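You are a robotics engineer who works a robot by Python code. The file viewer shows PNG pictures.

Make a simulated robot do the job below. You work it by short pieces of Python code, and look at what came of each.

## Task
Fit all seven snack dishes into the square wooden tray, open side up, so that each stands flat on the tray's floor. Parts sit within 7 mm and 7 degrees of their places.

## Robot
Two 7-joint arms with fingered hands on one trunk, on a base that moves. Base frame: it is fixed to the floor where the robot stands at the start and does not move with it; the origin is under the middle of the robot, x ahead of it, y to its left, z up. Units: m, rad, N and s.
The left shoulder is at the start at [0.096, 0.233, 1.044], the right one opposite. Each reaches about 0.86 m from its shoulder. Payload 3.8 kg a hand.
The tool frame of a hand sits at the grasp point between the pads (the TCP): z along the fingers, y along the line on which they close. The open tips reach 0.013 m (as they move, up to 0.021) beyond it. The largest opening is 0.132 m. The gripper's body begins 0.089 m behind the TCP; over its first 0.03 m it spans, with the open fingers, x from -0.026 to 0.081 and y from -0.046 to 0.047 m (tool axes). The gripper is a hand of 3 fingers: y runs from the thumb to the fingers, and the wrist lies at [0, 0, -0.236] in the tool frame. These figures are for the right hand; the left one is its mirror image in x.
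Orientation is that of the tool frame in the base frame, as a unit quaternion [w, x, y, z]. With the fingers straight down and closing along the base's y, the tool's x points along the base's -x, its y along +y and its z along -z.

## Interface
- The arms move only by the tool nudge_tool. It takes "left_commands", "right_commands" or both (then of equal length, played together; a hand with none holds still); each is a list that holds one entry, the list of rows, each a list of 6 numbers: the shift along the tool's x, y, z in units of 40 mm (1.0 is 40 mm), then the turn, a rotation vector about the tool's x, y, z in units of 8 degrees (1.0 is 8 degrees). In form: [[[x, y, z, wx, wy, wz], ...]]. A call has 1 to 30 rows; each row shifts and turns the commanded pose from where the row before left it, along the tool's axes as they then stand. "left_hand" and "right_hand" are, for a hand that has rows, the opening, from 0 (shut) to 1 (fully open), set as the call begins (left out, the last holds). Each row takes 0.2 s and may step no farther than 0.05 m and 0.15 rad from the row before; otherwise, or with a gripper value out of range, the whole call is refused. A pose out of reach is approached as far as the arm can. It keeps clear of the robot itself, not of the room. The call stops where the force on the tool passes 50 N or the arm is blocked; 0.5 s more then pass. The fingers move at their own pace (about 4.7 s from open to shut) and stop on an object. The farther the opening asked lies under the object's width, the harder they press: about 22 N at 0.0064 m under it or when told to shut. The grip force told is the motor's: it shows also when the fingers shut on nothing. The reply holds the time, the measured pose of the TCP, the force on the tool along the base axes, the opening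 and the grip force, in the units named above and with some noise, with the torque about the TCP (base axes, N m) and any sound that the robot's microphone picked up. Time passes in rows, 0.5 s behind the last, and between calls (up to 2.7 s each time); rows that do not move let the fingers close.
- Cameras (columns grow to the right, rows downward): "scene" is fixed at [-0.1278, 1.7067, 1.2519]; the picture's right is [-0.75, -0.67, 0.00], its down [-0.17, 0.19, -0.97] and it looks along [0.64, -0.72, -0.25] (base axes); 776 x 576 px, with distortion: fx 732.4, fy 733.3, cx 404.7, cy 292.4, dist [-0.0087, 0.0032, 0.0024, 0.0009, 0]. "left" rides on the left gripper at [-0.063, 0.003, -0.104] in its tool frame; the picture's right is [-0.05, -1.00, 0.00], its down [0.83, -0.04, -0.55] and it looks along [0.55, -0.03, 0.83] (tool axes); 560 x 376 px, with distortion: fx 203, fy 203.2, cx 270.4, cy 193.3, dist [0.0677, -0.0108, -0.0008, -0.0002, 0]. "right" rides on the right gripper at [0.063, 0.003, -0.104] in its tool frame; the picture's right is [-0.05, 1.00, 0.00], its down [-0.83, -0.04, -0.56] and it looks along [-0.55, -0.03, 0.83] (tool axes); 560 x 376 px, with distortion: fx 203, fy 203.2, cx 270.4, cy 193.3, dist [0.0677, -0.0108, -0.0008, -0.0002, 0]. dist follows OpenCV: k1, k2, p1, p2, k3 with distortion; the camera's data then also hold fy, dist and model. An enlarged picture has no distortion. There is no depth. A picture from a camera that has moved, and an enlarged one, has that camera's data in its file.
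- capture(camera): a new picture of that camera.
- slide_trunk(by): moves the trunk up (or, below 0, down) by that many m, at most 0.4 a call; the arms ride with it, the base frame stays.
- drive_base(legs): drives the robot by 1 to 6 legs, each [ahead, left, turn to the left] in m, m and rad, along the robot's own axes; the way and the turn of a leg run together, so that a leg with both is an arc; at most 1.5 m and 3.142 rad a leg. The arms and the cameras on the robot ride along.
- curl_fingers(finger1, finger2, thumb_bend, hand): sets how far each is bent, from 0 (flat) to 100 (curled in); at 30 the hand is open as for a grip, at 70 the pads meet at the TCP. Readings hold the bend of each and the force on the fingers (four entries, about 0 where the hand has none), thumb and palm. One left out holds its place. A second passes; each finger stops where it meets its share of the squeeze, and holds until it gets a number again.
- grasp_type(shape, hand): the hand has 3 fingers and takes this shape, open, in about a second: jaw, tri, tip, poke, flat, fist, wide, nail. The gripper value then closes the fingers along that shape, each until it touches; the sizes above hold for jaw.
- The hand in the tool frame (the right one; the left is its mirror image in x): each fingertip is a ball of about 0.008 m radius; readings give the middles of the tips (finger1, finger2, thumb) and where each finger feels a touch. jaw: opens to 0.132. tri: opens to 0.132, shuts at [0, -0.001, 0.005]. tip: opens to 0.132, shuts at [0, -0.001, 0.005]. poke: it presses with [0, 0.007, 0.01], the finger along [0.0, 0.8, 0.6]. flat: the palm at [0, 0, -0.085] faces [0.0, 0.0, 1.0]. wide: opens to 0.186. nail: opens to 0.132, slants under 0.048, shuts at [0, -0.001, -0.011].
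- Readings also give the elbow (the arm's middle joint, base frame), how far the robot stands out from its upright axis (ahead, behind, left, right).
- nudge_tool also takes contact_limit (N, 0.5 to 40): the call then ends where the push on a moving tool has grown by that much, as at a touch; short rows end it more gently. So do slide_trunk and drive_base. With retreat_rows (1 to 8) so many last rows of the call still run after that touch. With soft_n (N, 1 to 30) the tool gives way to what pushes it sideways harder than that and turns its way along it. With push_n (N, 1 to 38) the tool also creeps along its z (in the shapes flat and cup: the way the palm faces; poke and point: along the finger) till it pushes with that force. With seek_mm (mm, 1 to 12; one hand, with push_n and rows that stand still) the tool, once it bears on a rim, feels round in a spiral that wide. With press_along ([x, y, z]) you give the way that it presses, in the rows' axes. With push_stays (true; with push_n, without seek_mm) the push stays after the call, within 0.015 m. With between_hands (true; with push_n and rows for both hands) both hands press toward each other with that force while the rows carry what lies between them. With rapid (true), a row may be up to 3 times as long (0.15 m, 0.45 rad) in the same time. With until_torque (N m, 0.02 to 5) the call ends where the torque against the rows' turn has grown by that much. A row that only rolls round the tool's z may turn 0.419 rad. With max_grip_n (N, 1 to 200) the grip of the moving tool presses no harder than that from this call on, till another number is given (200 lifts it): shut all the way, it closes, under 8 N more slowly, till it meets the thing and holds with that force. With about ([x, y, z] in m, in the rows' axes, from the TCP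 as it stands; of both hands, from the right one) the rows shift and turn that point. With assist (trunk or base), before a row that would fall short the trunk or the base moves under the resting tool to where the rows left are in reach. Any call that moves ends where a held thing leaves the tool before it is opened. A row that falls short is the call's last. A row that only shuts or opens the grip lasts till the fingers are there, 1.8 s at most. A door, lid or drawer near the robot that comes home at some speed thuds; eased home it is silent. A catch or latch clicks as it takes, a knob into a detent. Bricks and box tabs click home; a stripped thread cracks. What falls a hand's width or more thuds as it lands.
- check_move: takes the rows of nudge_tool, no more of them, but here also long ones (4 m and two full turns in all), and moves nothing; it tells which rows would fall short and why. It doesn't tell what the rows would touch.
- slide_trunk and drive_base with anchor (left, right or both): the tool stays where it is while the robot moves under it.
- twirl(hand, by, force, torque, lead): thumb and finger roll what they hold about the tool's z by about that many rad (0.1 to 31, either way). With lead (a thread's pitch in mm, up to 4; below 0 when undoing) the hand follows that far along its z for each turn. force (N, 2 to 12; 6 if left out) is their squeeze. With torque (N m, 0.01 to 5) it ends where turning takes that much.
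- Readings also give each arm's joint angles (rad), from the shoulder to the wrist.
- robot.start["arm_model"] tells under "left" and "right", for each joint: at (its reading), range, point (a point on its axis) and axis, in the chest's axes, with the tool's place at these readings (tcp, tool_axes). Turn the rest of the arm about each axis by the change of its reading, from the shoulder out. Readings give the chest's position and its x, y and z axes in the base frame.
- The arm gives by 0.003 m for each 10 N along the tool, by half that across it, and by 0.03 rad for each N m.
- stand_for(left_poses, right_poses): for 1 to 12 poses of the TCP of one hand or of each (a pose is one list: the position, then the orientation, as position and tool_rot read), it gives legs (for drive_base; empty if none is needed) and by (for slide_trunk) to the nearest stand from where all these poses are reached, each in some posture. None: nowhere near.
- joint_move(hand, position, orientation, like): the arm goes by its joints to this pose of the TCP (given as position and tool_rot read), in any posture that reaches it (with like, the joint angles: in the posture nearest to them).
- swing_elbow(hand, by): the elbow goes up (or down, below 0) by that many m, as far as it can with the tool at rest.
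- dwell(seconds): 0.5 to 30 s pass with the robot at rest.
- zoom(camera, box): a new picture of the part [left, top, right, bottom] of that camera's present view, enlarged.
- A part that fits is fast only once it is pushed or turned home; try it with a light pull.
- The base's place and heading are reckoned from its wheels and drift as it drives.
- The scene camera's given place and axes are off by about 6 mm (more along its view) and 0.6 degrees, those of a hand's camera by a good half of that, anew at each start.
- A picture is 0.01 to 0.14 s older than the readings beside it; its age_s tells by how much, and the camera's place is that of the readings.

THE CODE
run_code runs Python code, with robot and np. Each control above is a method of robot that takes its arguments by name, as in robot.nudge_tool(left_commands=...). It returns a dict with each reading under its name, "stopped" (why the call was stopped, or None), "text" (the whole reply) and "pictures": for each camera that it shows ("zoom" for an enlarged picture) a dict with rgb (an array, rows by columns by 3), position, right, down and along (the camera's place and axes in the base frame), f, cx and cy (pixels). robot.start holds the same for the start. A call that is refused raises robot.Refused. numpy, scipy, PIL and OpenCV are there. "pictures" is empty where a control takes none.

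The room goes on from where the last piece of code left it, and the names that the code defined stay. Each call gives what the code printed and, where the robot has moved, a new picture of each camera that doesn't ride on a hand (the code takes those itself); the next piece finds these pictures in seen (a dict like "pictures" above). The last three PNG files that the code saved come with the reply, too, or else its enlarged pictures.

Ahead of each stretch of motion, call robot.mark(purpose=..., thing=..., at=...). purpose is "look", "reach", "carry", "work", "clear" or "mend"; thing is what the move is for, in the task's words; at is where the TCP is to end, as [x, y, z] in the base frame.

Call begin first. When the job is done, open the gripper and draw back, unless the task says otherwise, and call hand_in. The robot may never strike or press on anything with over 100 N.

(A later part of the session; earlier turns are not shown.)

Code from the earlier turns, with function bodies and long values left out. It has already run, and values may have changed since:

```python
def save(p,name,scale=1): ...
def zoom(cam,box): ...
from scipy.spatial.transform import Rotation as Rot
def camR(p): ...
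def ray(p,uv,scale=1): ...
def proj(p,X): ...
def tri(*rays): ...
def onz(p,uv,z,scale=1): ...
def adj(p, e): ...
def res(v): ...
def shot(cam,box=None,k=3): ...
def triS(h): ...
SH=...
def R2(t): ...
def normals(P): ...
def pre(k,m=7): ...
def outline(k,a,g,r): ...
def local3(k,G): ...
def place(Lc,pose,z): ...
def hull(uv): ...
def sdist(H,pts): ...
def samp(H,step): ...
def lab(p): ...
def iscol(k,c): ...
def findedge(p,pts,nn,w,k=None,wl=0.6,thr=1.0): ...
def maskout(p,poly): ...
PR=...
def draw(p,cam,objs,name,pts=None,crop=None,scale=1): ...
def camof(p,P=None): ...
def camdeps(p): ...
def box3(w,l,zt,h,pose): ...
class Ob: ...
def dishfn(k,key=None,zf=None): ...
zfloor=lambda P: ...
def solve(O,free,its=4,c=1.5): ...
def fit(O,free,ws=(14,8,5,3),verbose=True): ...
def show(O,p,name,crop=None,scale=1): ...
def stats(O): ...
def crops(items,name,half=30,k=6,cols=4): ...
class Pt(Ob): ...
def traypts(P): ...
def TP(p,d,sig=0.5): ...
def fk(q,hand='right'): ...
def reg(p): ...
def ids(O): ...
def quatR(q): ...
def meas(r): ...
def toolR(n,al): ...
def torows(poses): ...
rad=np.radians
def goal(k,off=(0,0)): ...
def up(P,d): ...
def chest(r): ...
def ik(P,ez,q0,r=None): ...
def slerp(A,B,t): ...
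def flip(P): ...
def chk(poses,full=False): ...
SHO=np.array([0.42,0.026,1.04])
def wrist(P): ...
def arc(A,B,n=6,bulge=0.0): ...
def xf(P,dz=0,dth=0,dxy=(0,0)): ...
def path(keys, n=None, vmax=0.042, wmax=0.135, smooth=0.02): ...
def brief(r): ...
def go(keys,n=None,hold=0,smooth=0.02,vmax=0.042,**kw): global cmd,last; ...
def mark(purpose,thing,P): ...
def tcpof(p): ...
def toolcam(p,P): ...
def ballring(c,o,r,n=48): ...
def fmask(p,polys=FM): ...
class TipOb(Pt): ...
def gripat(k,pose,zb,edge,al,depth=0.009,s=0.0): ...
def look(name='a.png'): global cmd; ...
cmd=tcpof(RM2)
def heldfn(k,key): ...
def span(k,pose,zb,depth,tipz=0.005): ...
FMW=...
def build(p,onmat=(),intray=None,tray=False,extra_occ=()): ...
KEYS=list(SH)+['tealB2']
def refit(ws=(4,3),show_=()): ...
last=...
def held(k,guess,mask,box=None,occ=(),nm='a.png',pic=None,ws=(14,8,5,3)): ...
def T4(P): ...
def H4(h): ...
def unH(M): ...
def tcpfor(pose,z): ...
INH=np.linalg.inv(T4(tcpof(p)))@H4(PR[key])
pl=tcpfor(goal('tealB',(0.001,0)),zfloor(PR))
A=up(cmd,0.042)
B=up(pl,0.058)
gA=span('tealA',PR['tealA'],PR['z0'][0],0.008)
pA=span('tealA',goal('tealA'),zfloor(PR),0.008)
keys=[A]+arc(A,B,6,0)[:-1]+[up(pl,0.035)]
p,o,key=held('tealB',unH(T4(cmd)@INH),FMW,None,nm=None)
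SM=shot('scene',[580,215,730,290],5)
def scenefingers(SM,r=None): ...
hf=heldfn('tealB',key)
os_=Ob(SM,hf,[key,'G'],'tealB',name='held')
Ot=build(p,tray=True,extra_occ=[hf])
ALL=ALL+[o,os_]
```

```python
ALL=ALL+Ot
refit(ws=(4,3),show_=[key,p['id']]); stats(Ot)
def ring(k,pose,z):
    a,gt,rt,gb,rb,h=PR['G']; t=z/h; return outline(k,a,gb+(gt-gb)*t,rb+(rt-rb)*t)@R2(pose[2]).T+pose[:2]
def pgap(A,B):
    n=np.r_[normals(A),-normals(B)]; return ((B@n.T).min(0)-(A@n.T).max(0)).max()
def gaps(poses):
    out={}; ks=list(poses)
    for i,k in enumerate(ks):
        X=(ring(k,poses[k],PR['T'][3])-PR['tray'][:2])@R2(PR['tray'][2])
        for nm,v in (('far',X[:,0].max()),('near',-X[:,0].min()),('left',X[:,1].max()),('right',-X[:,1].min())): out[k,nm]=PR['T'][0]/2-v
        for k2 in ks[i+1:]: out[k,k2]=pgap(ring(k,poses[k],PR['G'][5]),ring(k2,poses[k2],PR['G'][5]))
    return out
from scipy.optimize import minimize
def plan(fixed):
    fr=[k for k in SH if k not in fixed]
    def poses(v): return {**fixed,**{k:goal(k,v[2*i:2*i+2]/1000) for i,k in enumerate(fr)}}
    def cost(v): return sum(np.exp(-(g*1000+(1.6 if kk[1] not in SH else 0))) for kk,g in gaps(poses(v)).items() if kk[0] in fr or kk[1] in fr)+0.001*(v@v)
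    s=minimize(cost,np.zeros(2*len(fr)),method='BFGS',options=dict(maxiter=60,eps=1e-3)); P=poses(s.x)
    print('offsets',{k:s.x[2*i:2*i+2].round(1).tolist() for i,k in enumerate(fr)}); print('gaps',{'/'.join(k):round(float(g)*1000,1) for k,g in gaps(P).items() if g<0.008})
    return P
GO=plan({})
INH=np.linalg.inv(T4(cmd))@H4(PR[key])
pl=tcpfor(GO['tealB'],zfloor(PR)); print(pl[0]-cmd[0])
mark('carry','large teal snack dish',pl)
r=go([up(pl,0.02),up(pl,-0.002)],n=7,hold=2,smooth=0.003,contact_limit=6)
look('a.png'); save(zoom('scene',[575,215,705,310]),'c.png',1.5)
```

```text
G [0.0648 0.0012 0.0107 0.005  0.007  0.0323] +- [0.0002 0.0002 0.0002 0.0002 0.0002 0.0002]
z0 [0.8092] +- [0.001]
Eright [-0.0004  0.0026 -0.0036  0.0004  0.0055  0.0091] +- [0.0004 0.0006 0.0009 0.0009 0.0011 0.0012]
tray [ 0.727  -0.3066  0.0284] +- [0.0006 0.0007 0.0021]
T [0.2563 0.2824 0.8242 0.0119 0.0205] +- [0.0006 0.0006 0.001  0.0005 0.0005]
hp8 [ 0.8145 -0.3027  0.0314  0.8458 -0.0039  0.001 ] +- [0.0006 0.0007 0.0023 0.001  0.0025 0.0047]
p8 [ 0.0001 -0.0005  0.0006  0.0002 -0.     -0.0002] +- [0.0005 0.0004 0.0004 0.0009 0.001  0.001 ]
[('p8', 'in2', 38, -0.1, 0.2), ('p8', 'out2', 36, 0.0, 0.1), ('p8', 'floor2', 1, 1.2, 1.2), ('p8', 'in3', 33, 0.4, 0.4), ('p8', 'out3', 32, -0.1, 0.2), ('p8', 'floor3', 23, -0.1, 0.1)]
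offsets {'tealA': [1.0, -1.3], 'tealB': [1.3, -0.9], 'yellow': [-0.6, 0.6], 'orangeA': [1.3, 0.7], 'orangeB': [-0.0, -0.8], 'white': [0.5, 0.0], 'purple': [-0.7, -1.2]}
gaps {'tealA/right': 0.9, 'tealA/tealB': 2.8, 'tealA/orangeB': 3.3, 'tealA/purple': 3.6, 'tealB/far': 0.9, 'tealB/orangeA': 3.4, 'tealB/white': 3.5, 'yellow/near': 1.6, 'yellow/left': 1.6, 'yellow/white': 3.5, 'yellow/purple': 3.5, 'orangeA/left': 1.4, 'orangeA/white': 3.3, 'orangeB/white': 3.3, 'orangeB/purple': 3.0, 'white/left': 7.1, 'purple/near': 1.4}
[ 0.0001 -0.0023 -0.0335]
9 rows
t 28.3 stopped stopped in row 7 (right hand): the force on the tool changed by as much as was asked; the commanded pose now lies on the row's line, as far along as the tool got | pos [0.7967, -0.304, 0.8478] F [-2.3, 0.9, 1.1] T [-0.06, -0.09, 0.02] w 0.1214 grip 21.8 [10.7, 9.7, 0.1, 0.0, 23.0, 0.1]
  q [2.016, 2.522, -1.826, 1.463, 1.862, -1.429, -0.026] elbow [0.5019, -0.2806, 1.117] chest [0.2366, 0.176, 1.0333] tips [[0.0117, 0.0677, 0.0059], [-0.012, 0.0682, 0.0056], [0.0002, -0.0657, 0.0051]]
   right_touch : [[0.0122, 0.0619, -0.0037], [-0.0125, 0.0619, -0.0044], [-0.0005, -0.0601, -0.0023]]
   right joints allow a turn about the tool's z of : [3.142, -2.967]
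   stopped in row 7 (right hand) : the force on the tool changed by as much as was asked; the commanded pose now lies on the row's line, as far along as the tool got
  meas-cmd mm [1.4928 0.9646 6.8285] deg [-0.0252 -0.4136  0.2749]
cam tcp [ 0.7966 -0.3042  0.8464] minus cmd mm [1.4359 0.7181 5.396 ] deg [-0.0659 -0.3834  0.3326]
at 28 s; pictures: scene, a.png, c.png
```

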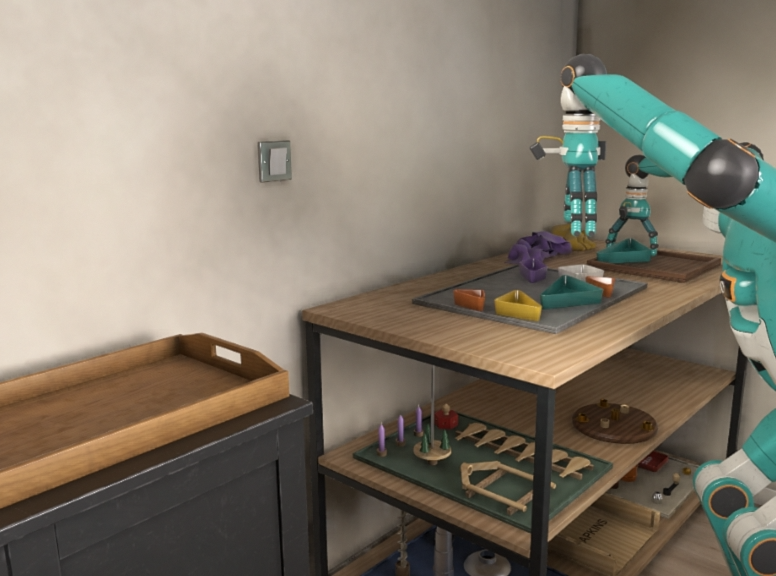

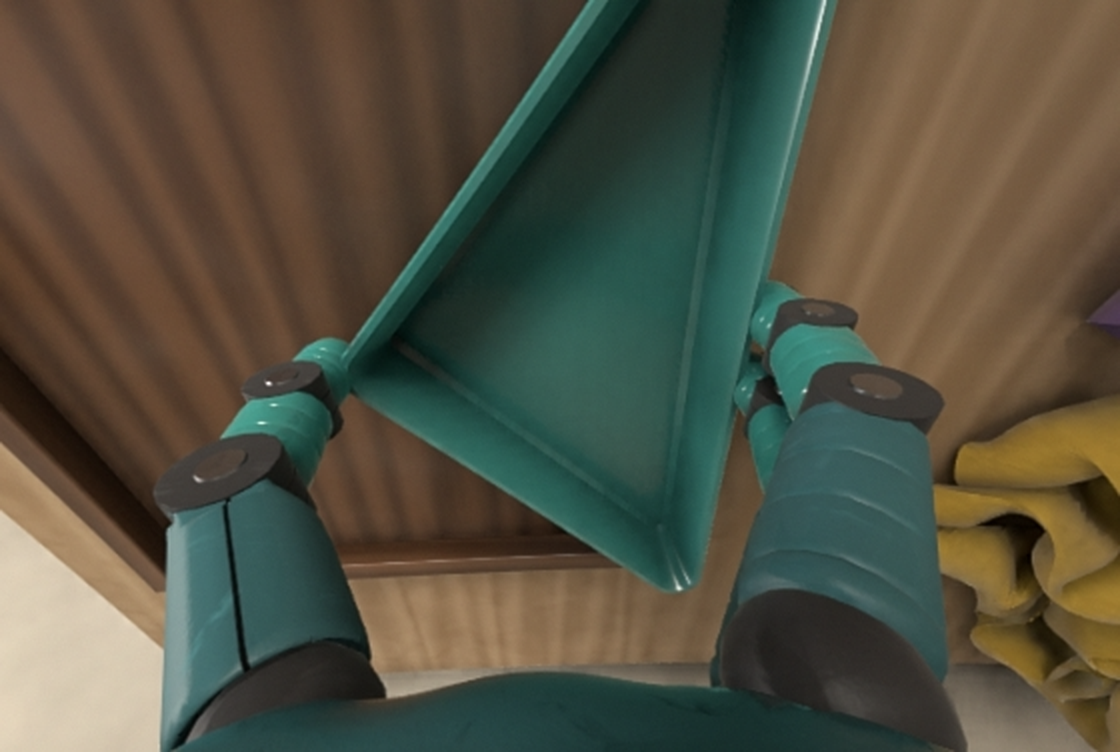

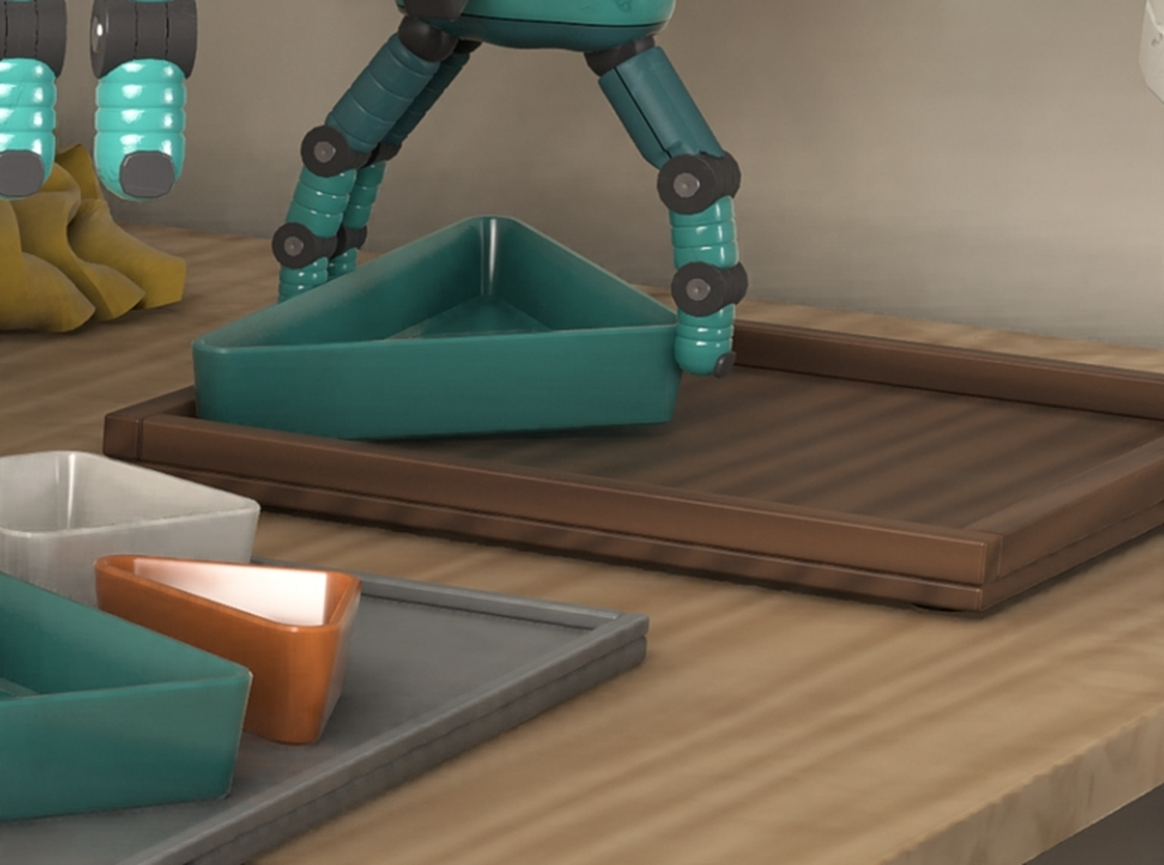

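```python
def both(k,mask,intray=None,add=True,roll=None,sbox=[580,215,730,290]):
    global ALL
    intray=intray or {}
    gs=unH(T4(cmd)@INH)
    if roll is not None: gs[4:]+=roll
    p,o,key=held(k,gs,mask,None,nm=None,occ=[dishfn(kk,v,zfloor) for kk,v in intray.items() if kk[:4]==k[:4]])
    SM=shot('scene',sbox,5); SM['old']=True; scenefingers(SM)
    hf=heldfn(k,key)
    os_=Ob(SM,hf,[key,'G'],k,name='held',occ=[lambda P:traypts(P)[[1,2,5,6,9,10]]]+[dishfn(kk,v,zfloor) for kk,v in intray.items() if kk[:4]==k[:4] or (PR[v][:2]-PR[key][:2])@[0.39,-0.92]<0])
    Ot=build(p,intray=intray,tray=True,extra_occ=[hf])
    O=[o,os_]+Ot
    fit(O,[key,p['id']]+list(intray.values()),ws=(8,4,3),verbose=False)
    if add: ALL=ALL+O; KEYS.append(key); refit(ws=(3,),show_=[p['id']])
    h=PR[key]; print('held in tray frame vs nominal mm',(R2(-PR['tray'][2])@(h[:2]-goal(k)[:2])*1000).round(1),'yaw',round((np.degrees(h[2]-goal(k)[2])+180)%360-180,2),'above floor',round((h[3]-zfloor(PR))*1000,1),'tilt',np.degrees(h[4:]).round(2))
    X=hf(PR); n=len(X)//2; print('corner heights',((X[n+3::7,2]-zfloor(PR))*1000).round(1))
    stats(O); show(O,p,'a.png'); show(O,SM,'b.png',scale=1.6)
    return p,key
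p,key=both('tealB',FMW,add=False,roll=[rad(-3),0])
X=heldfn('tealB',key)(PR); print(((X[:,:2]-PR['tray'][:2])@R2(PR['tray'][2]))[[6,7,27,28]],PR['T'][0]/2)
```

```text
held tealB xy [ 0.8159 -0.3061] yaw 1.95 z 0.817 tilt [-3.26 -0.57] sd [0.0001 0.0002 0.0019 0.0001 0.0044 0.0081] rim above tcp mm 3.0
[('p9', 'held', 191, 0.0, 0.0)]
held in tray frame vs nominal mm [ 2.6 -1. ] yaw 0.31 above floor 5.1 tilt [-3.21 -0.38]
corner heights [11.3 -0.8  4.7]
[('p9', 'held', 192, -0.1, 0.1), ('scene', 'held', 58, -0.3, 0.5), ('p9', 'in2', 30, 0.4, 0.4), ('p9', 'out2', 31, 0.1, 0.1), ('p9', 'floor2', 1, 1.7, 1.7), ('p9', 'in3', 38, 0.0, 0.1), ('p9', 'out3', 37, -0.5, 0.5), ('p9', 'floor3', 32, -0.5, 0.5)]
[[ 0.1314 -0.0997]
 [ 0.1304  0.1018]
 [ 0.1277 -0.1011]
 [ 0.1266  0.0995]] 0.12815017539202037
at 28 s; pictures: a.png, b.png
```

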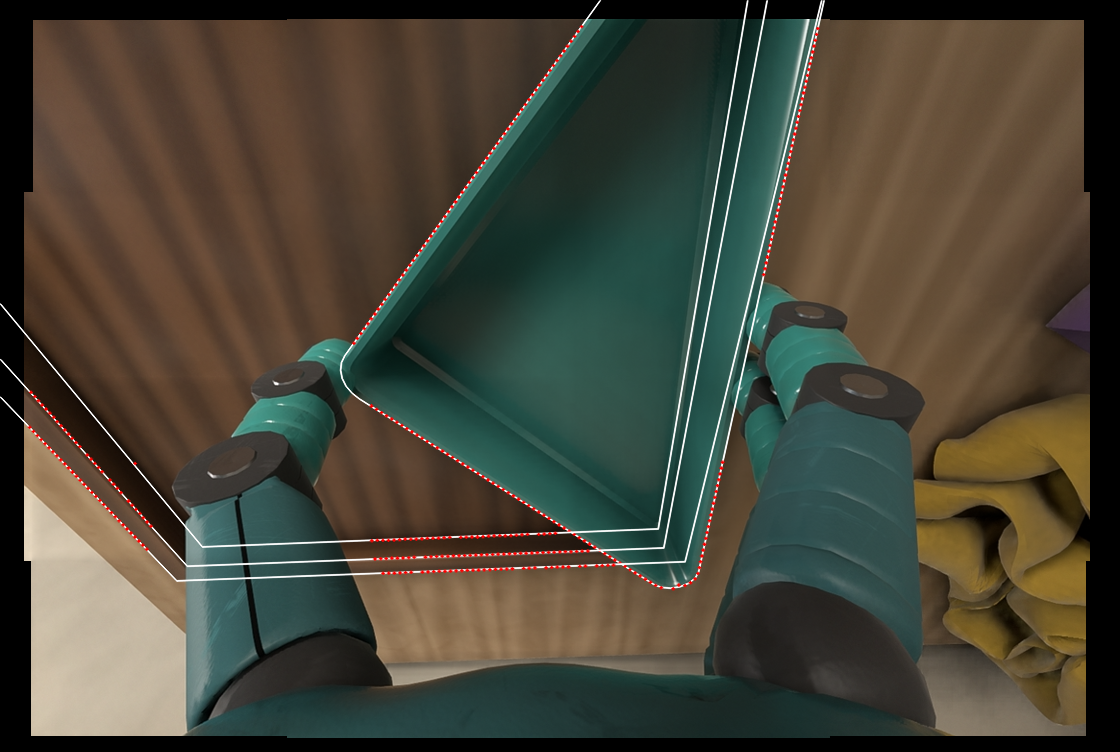

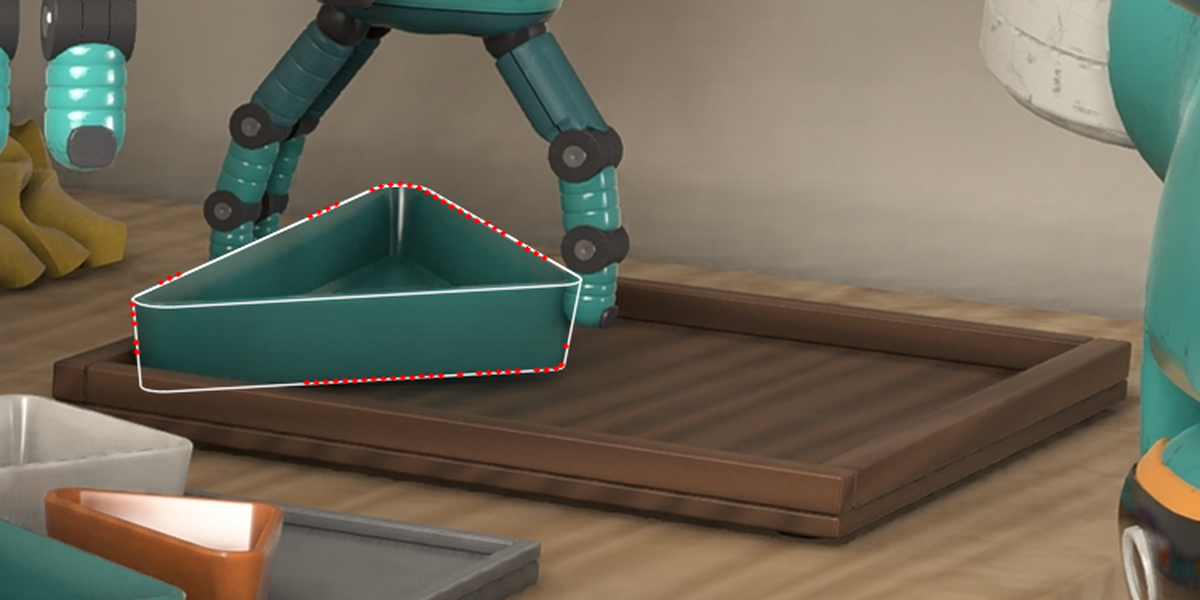

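```python
def shift(P,d,yaw=0,about=None):
    Rz=Rot.from_rotvec([0,0,yaw]).as_matrix(); c=P[0] if about is None else np.r_[about[:2],P[0][2]]
    return Rz@(P[0]-c)+c+np.r_[R2(PR['tray'][2])@np.array(d[:2]),d[2]],Rz@P[1]
A=shift(cmd,[-0.002,0,0],rad(-0.3));B=up(A,-0.0055)
mark('carry','large teal snack dish',B)
r=go([A,B],n=4,hold=2,smooth=0.0005,contact_limit=8)
look()
p,key=both('tealB',FMW,add=False)
```

```text
6 rows
t 29.6 stopped None | pos [0.7939, -0.307, 0.8433] F [0.1, 0.8, -2.7] T [0.01, 0.02, -0.04] w 0.1214 grip 21.4 [10.9, 11.1, 0.0, 0.1, 22.1, 0.0]
  q [2.018, 2.525, -1.841, 1.466, 1.862, -1.419, -0.023] elbow [0.4992, -0.2794, 1.1176] chest [0.2371, 0.1757, 1.0333] tips [[0.0117, 0.0677, 0.0059], [-0.012, 0.0682, 0.0056], [0.0002, -0.0657, 0.0051]]
   left_mean force : [-0.19, 0.6, 0.05]
   right_mean force : [0.05, -0.03, -3.09]
   right_touch : [[0.0123, 0.0637, -0.0033], [-0.0123, 0.0625, -0.0035], [0.0002, -0.0593, -0.0026]]
   right joints allow a turn about the tool's z of : [3.142, -2.967]
  meas-cmd mm [-0.7438 -2.6967  2.4325] deg [ 0.0383  0.1325 -0.4055]
cam tcp [ 0.7935 -0.3054  0.8419] minus cmd mm [-1.1362 -1.1452  0.9926] deg [ 0.1017  0.1531 -0.2995]
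held tealB xy [ 0.8127 -0.3058] yaw 1.35 z 0.8123 tilt [-0.27 -0.25] sd [0.0001 0.0002 0.002  0.0001 0.0046 0.0086] rim above tcp mm 2.8
[('p10', 'held', 193, -0.0, 0.0)]
held in tray frame vs nominal mm [ 0.3 -1.4] yaw -0.25 above floor 0.1 tilt [-0.25 -0.22]
corner heights [ 0.7 -0.3 -0.2]
[('p10', 'held', 189, -0.1, 0.1), ('scene', 'held', 57, -0.1, 0.5), ('p10', 'in2', 29, -0.0, 0.1), ('p10', 'out2', 29, -0.2, 0.2), ('p10', 'in3', 41, 0.4, 0.4), ('p10', 'out3', 44, -0.2, 0.2), ('p10', 'floor3', 35, -0.1, 0.3)]
at 30 s; pictures: scene, a.png, b.png
```

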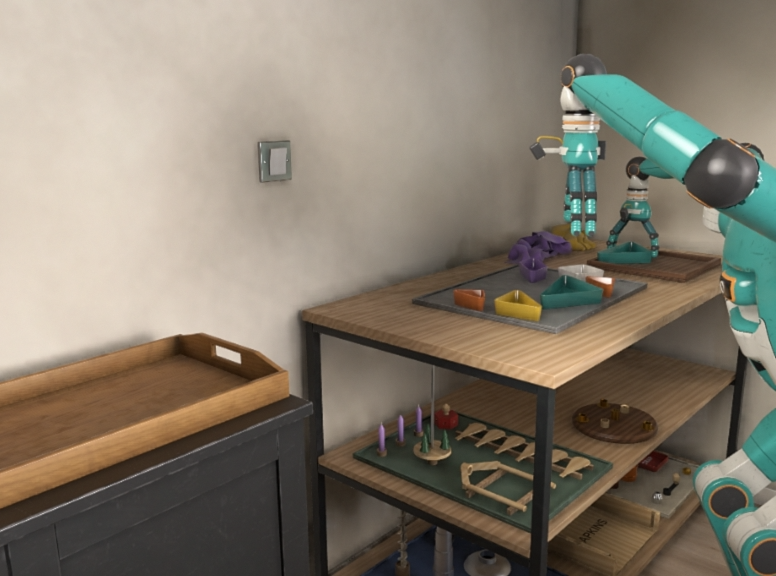

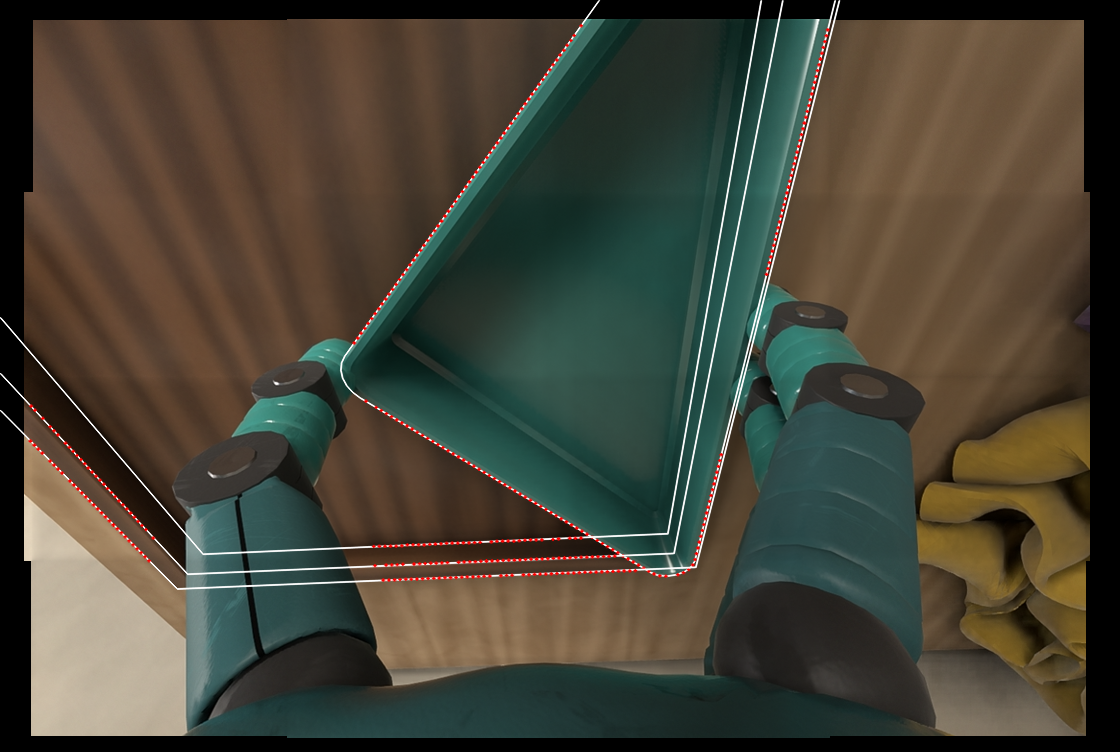

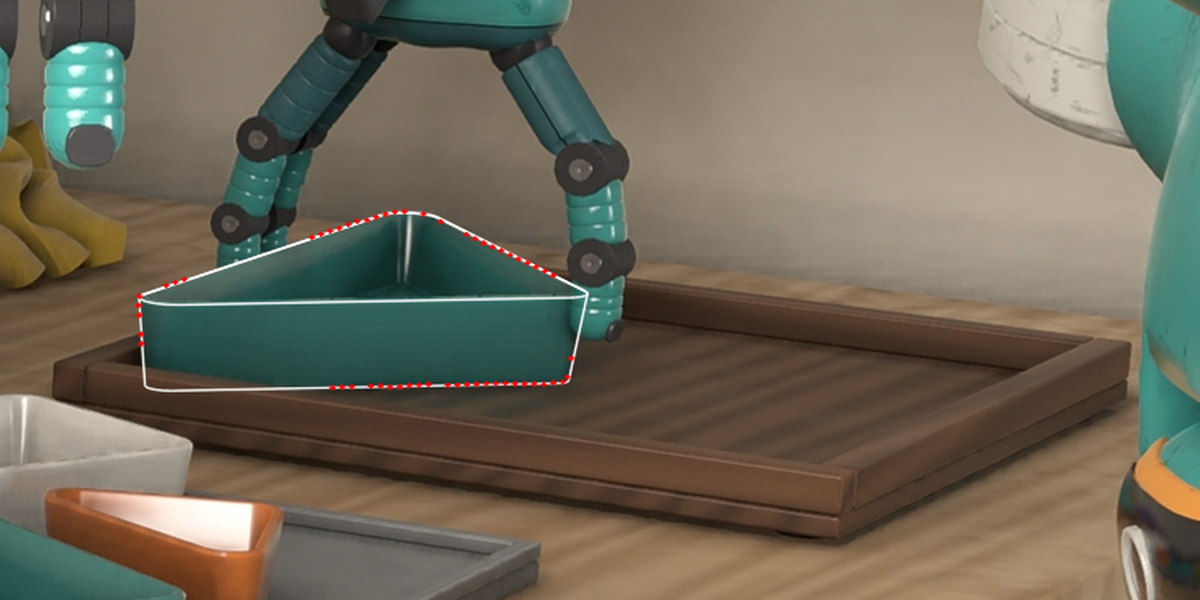

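```python
A=shift(cmd,[0.0013,0.001,-0.0003],rad(0.15));B=up(A,-0.0025)
r=go([A,B],n=3,hold=2,smooth=0.0005,contact_limit=5)
look()
p,key=both('tealB',FMW,add=False)
```

```text
5 rows
t 30.8 stopped stopped in row 3 (right hand): the force on the tool changed by as much as was asked; the commanded pose now lies on the row's line, as far along as the tool got | pos [0.7944, -0.3049, 0.8422] F [-0.7, -0.7, -1.8] T [0.04, 0.09, 0.05] w 0.1214 grip 21.9 [10.8, 11.1, 0.0, 0.1, 22.0, 0.0]
  q [2.016, 2.524, -1.841, 1.466, 1.864, -1.417, -0.021] elbow [0.4997, -0.2805, 1.1162] chest [0.237, 0.1757, 1.0333] tips [[0.0117, 0.0677, 0.0059], [-0.012, 0.0682, 0.0056], [0.0002, -0.0657, 0.0051]]
   right_touch : [[0.0122, 0.0633, -0.0028], [-0.0125, 0.0635, -0.0022], [0.0001, -0.0602, -0.0021]]
   right joints allow a turn about the tool's z of : [3.142, -2.967]
   stopped in row 3 (right hand) : the force on the tool changed by as much as was asked; the commanded pose now lies on the row's line, as far along as the tool got
  meas-cmd mm [-0.3787 -0.488   3.1399] deg [-0.0633 -0.0207 -0.0939]
cam tcp [ 0.7949 -0.3044  0.8428] minus cmd mm [0.0775 0.0074 3.7764] deg [ 0.0243  0.0945 -0.1313]
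held tealB xy [ 0.814  -0.3047] yaw 1.39 z 0.8133 tilt [-0.12 -0.09] sd [0.0001 0.0002 0.002  0.0001 0.0047 0.0086] rim above tcp mm 2.8
[('p11', 'held', 192, -0.0, 0.0)]
held in tray frame vs nominal mm [ 1.  -0.4] yaw -0.2 above floor 0.1 tilt [-0.04 -0.19]
corner heights [ 0.3  0.2 -0.1]
[('p11', 'held', 192, -0.0, 0.0), ('scene', 'held', 59, -0.1, 0.3), ('p11', 'in2', 32, -0.0, 0.1), ('p11', 'out2', 31, -0.3, 0.3), ('p11', 'in3', 40, 0.3, 0.3), ('p11', 'out3', 42, -0.3, 0.3), ('p11', 'floor3', 35, -0.2, 0.2)]
at 31 s; pictures: scene, a.png, b.png
```

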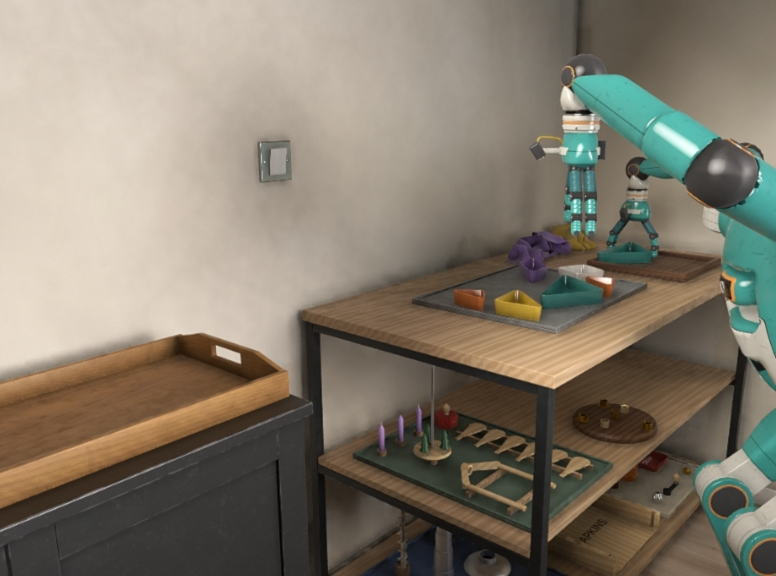

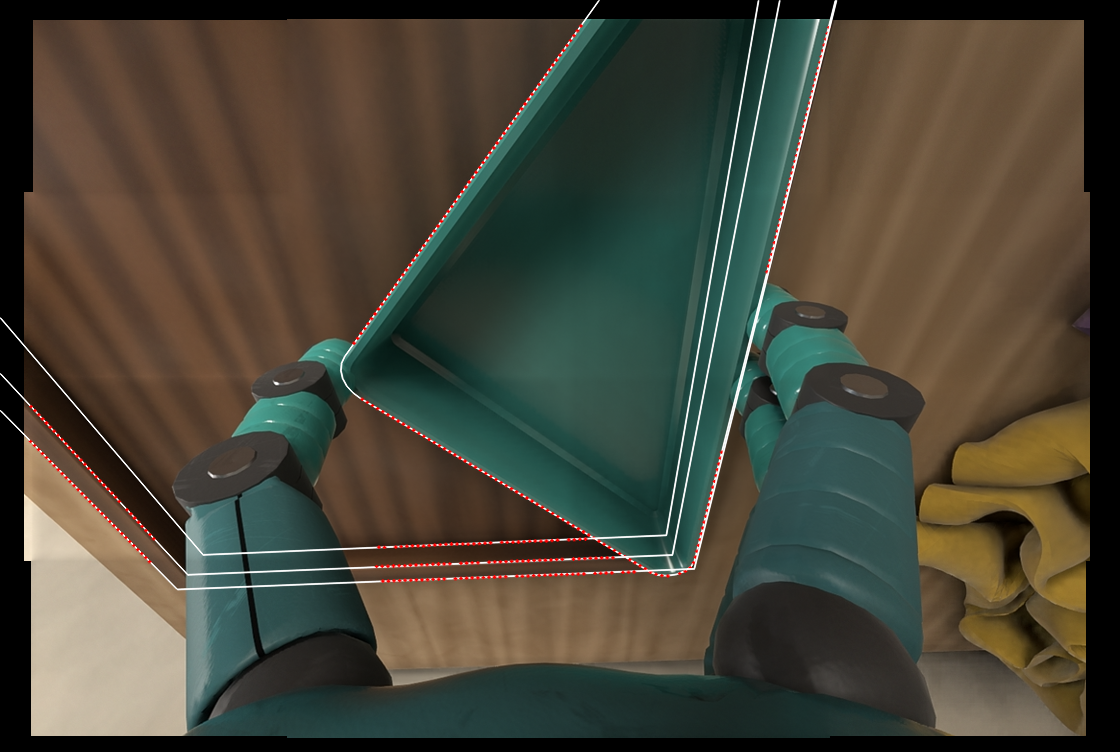

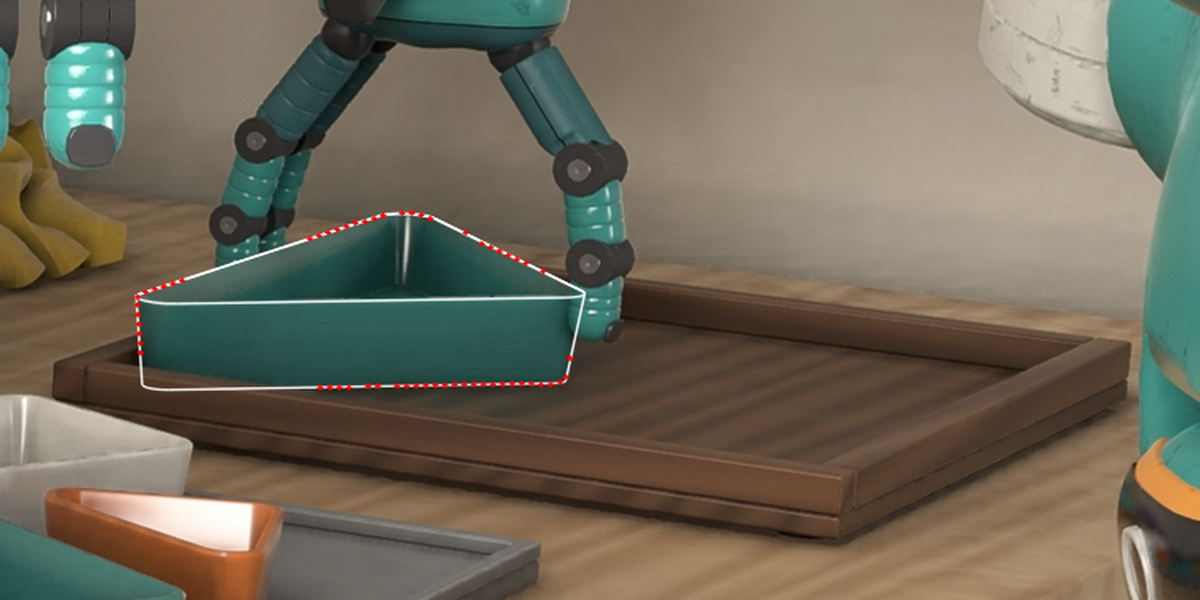

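```python
PR['tealB_t']=PR[key][:3].copy(); IN={'tealB':'tealB_t'}
z0=PR['z0'][0];zf=zfloor(PR)
def sidestep(P,s): return P[0]+P[1][:,0]*s,P[1]
wp=PR['white']+[0,0,np.pi/2]
JOB={'tealA':(span('tealA',PR['tealA'],z0,.008),span('tealA',goal('tealA'),zf,.008)),
 'yellow':(flip(span('yellow',PR['yellow'],z0,.009)),flip(span('yellow',goal('yellow'),zf,.009))),
 'purple':(span('purple',PR['purple'],z0,.009),span('purple',goal('purple'),zf,.009)),
 'orangeB':(gripat('orangeB',PR['orangeB'],z0,2,rad(7),.015),gripat('orangeB',goal('orangeB'),zf,2,rad(7),.015)),
 'white':(gripat('white',wp,z0,0,rad(15),.013),gripat('white',goal('white'),zf,0,rad(15),.013)),
 'orangeA':(gripat('orangeA',PR['orangeA'],z0,0,rad(7),.009),gripat('orangeA',goal('orangeA'),zf,0,rad(7),.009))}
def TB(b): return T4((np.array([b[0],b[1],0]),Rot.from_rotvec([0,0,b[2]]).as_matrix()))
def asif(P,b): M=TB(last['robot x, y, heading'])@np.linalg.inv(TB(b))@T4(P); return M[:3,3],M[:3,:3]
print(last['robot x, y, heading'])
lead=[cmd,up(cmd,.04)]+arc(up(cmd,.04),up(JOB['tealA'][0],.05),3)
for b in ([0.24,0.2,0.3],[0.26,0.2,0.2],[0.25,0.18,0.25]):
    print(b)
    for k,(a_,b_) in JOB.items():
        A=asif(up(a_,.055),b);B=asif(up(b_,.055),b)
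        print('  ',k,np.linalg.norm(wrist(A)-SHO).round(3),np.linalg.norm(wrist(B)-SHO).round(3),chk(lead+[A,asif(a_,b),A,B,asif(b_,b),B,lead[-1]])[:130])
```

```text
[0.1984, 0.1472, 0.682]
[0.24, 0.2, 0.3]
   tealA 0.36 0.51 every row is in reach
   yellow 0.521 0.33 right hand would fall short: row 9, 10 (row 9: joint 2 at its end (1 is at the shoulder); short by 0.054 m and 0.0 rad; another po
   purple 0.515 0.426 every row is in reach
   orangeB 0.615 0.415 every row is in reach
   white 0.44 0.439 every row is in reach
   orangeA 0.338 0.426 every row is in reach
[0.26, 0.2, 0.2]
   tealA 0.369 0.499 every row is in reach
   yellow 0.532 0.32 right hand would fall short: row 5, 6, 7 (row 5: the arm would meet the other arm; short by 0.037 m and 0.105 rad; another posture
   purple 0.516 0.414 every row is in reach
   orangeB 0.624 0.406 every row is in reach
   white 0.444 0.433 every row is in reach
   orangeA 0.344 0.421 every row is in reach
[0.25, 0.18, 0.25]
   tealA 0.376 0.49 every row is in reach
   yellow 0.541 0.312 right hand would fall short: row 5, 6, 7 (row 5: the arm would meet the other arm; short by 0.027 m and 0.07 rad; another posture 
   purple 0.518 0.404 every row is in reach
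   orangeB 0.632 0.398 right hand would fall short: row 5, 6, 7 (row 5: the arm is stretched; short by 0.008 m and 0.017 rad; another posture of the arm 
   white 0.448 0.429 every row is in reach
   orangeA 0.35 0.417 every row is in reach
at 31 s; pictures: scene
```

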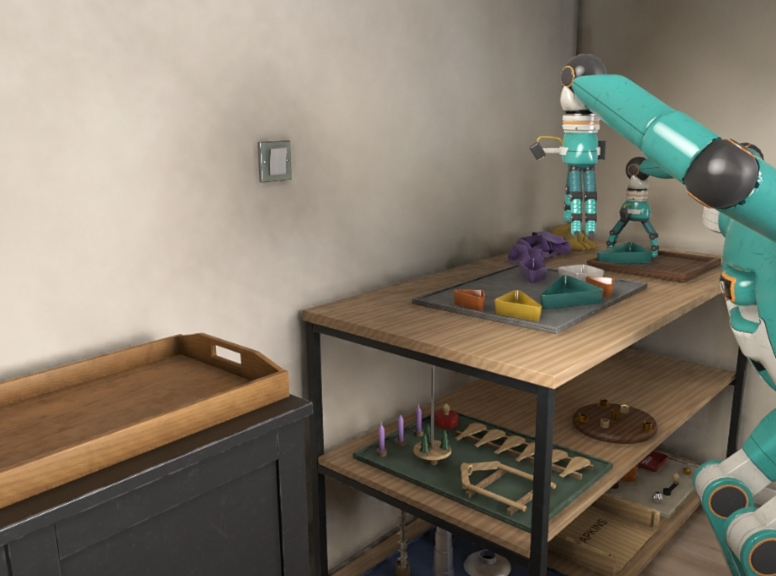

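```python
for b in ([0.23,0.26,0.25],[0.23,0.29,0.2],[0.22,0.26,0.3],[0.24,0.3,0.15]):
    print(b,'left hand',(np.array(b[:2])+R2(b[2])@[0.5055,0.1754]).round(3))
    for k,(a_,b_) in JOB.items():
        A=asif(up(a_,.055),b);B=asif(up(b_,.055),b)
        print('  ',k,np.linalg.norm(wrist(A)-SHO).round(3),np.linalg.norm(wrist(B)-SHO).round(3),chk(lead+[A,asif(a_,b),A,B,asif(b_,b),B,lead[-1]])[:130])
```

```text
[0.23, 0.26, 0.25] left hand [0.676 0.555]
   tealA 0.353 0.562 every row is in reach
   yellow 0.498 0.379 every row is in reach
   purple 0.532 0.48 every row is in reach
   orangeB 0.602 0.463 every row is in reach
   white 0.449 0.479 every row is in reach
   orangeA 0.34 0.465 every row is in reach
[0.23, 0.29, 0.2] left hand [0.691 0.562]
   tealA 0.354 0.586 every row is in reach
   yellow 0.49 0.402 every row is in reach
   purple 0.543 0.504 every row is in reach
   orangeB 0.599 0.486 every row is in reach
   white 0.457 0.499 every row is in reach
   orangeA 0.346 0.485 every row is in reach
[0.22, 0.26, 0.3] left hand [0.651 0.577]
   tealA 0.35 0.568 every row is in reach
   yellow 0.492 0.385 every row is in reach
   purple 0.532 0.486 every row is in reach
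   orangeB 0.598 0.469 every row is in reach
   white 0.448 0.483 every row is in reach
   orangeA 0.339 0.469 every row is in reach
[0.24, 0.3, 0.15] left hand [0.714 0.549]
   tealA 0.353 0.589 every row is in reach
   yellow 0.489 0.405 every row is in reach
   purple 0.544 0.507 every row is in reach
   orangeB 0.598 0.489 every row is in reach
   white 0.457 0.501 every row is in reach
   orangeA 0.346 0.487 every row is in reach
at 31 s; pictures: scene
```

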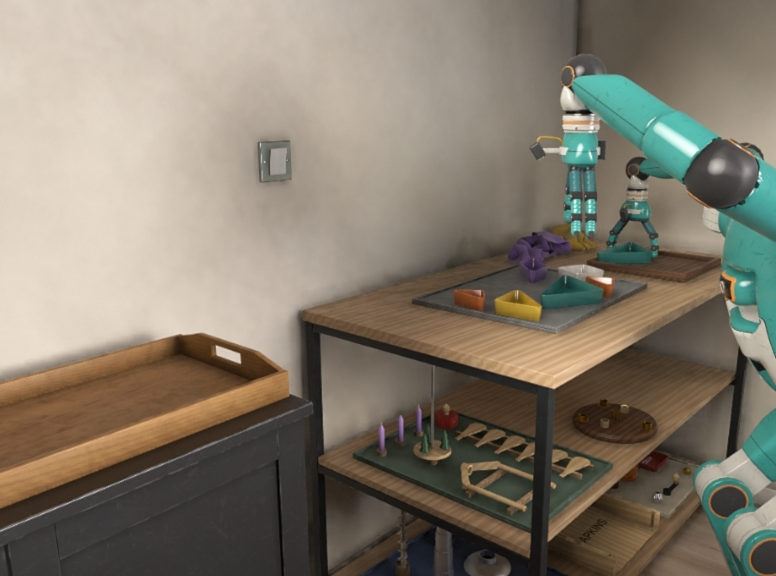

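```python
def go(keys,n=None,hold=0,smooth=0.02,vmax=0.042,wait=0,**kw):
    global cmd,last
    ps=path([cmd]+list(keys),n,smooth=smooth,vmax=vmax); rows=[[0.0]*6]*wait+torows(ps)+[[0.0]*6]*hold
    c=robot.check_move(right_commands=[rows])['text']
    if not c.startswith('every row'): raise RuntimeError('NOT RUN '+c)
    r=robot.nudge_tool(right_commands=[rows],**kw); last=r; cmd=ps[-1]; print(len(rows),'rows'); brief(r)
    m=meas(r); print('  meas-cmd mm',(m[0]-cmd[0])*1000,'deg',np.degrees(Rot.from_matrix(m[1]@cmd[1].T).as_rotvec()))
    return r
def truetcp(p):
    # pose of the TCP when the picture was taken, after the fit
    return tcpof(adj({k:p[k] for k in ('position','right','down','along')},PR[p['id']]))
A=up(cmd,0.035); mark('clear','large teal snack dish',A)
r=go([A],n=3,wait=2,right_hand=0.76); look()
p=fmask(reg(shot('right',None,2)),FMW)
SM=shot('scene',[580,215,730,290],5); SM['old']=True; scenefingers(SM)
def sceneobs(SM,intray,extra=()):
    O=build(SM,intray=intray,extra_occ=[lambda P:traypts(P)[[1,2,5,6,9,10]],lambda P:traypts(P)[[2,3,6,7,10,11]]]+list(extra)); return O
O=build(p,intray=IN,tray=True)+sceneobs(SM,IN)
fit(O,['tealB_t',p['id']],ws=(8,4),verbose=False)
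ALL=ALL+O; KEYS.append('tealB_t'); refit(ws=(3,),show_=[p['id']]); stats(O); show(O,p,'a.png'); show(O,SM,'b.png',scale=1.6)
def report():
    for k,v in IN.items(): print(k,'off mm',(R2(-PR['tray'][2])@(PR[v][:2]-goal(k)[:2])*1000).round(1),'deg',round((np.degrees(PR[v][2]-goal(k)[2])+180)%360-180,2))
    print({'/'.join(k):round(float(g)*1000,1) for k,g in gaps({k:PR[v] for k,v in IN.items()}).items() if g<0.009})
report(); cmd=truetcp(p)
g=span('tealA',PR['tealA'],PR['z0'][0],0.0085,tipz=0.0058)
mark('reach','second large teal snack dish',g)
r=go([slerp(up(cmd,.015),up(g,.05),0.12),slerp(up(cmd,.015),up(g,.05),0.9),up(g,0.028)],smooth=0.03); look('c.png')
```

```text
6 rows
t 33.6 stopped None | pos [0.7938, -0.3061, 0.8756] F [-0.6, -0.2, 0.6] T [0.01, 0.0, 0.0] w 0.1358 grip 0.0 [0.1, 0.0, 0.0, 0.0, 0.1, 0.0]
  q [1.974, 2.532, -1.733, 1.454, 1.878, -1.496, -0.023] elbow [0.4968, -0.2813, 1.124] chest [0.2369, 0.1758, 1.0333] tips [[0.0123, 0.0786, 0.0035], [-0.0118, 0.0784, 0.0029], [0.0008, -0.0802, 0.0021]]
   right joints allow a turn about the tool's z of : [3.142, -2.967]
  meas-cmd mm [-1.0562 -1.6954 -2.2365] deg [-0.0857 -0.2772  0.0371]
cam tcp [ 0.7939 -0.3044  0.8752] minus cmd mm [-0.9702 -0.0302 -2.6257] deg [-0.0719 -0.139  -0.0211]
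G [0.0648 0.0011 0.0107 0.005  0.0071 0.0323] +- [0.0002 0.0002 0.0002 0.0002 0.0002 0.0001]
z0 [0.809] +- [0.001]
Eright [-0.0003  0.0026 -0.0035  0.0002  0.0052  0.0095] +- [0.0004 0.0006 0.0009 0.0009 0.0011 0.0011]
tray [ 0.7265 -0.3072  0.0262] +- [0.0005 0.0006 0.0018]
T [0.2568 0.2828 0.8239 0.012  0.0205] +- [0.0005 0.0005 0.001  0.0002 0.0005]
p12 [ 0.0004 -0.0001 -0.0003  0.0003  0.0008  0.0002] +- [0.0004 0.0004 0.0004 0.0009 0.0009 0.0009]
[('p12', 'tealB', 184, -0.1, 0.1), ('p12', 'out0', 84, 0.0, 0.1), ('p12', 'in2', 35, -0.2, 0.2), ('p12', 'out2', 31, -0.0, 0.0), ('p12', 'in3', 44, 0.2, 0.2), ('p12', 'out3', 48, -0.2, 0.2), ('p12', 'floor3', 42, -0.3, 0.4), ('scene', 'tealB', 80, 0.0, 0.2)]
tealB off mm [1.3 0. ] deg -0.08
{'tealB/far': 0.9}
Traceback (most recent call last):
  File "code38", line 28, in <module>
    r=go([slerp(up(cmd,.015),up(g,.05),0.12),slerp(up(cmd,.015),up(g,.05),0.9),up(g,0.028)],smooth=0.03); look('c.png')
  File "code38", line 6, in go
    if not c.startswith('every row'): raise RuntimeError('NOT RUN '+c)
                                      ^^^^^^^^^^^^^^^^^^^^^^^^^^^^^^^^
RuntimeError: NOT RUN right hand would fall short: row 4 (row 4: joint 2 at its end (1 is at the shoulder); short by 0.021 m and 0.017 rad; another posture of the arm reaches the last pose; with assist the robot looks for a place from which the rows are in reach)
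right fingertips at the last pose, as now bent (base frame): [[0.764, 0.231, 0.866], [0.771, 0.208, 0.866], [0.616, 0.173, 0.867]]
at 34 s; pictures: scene, a.png, b.png
```

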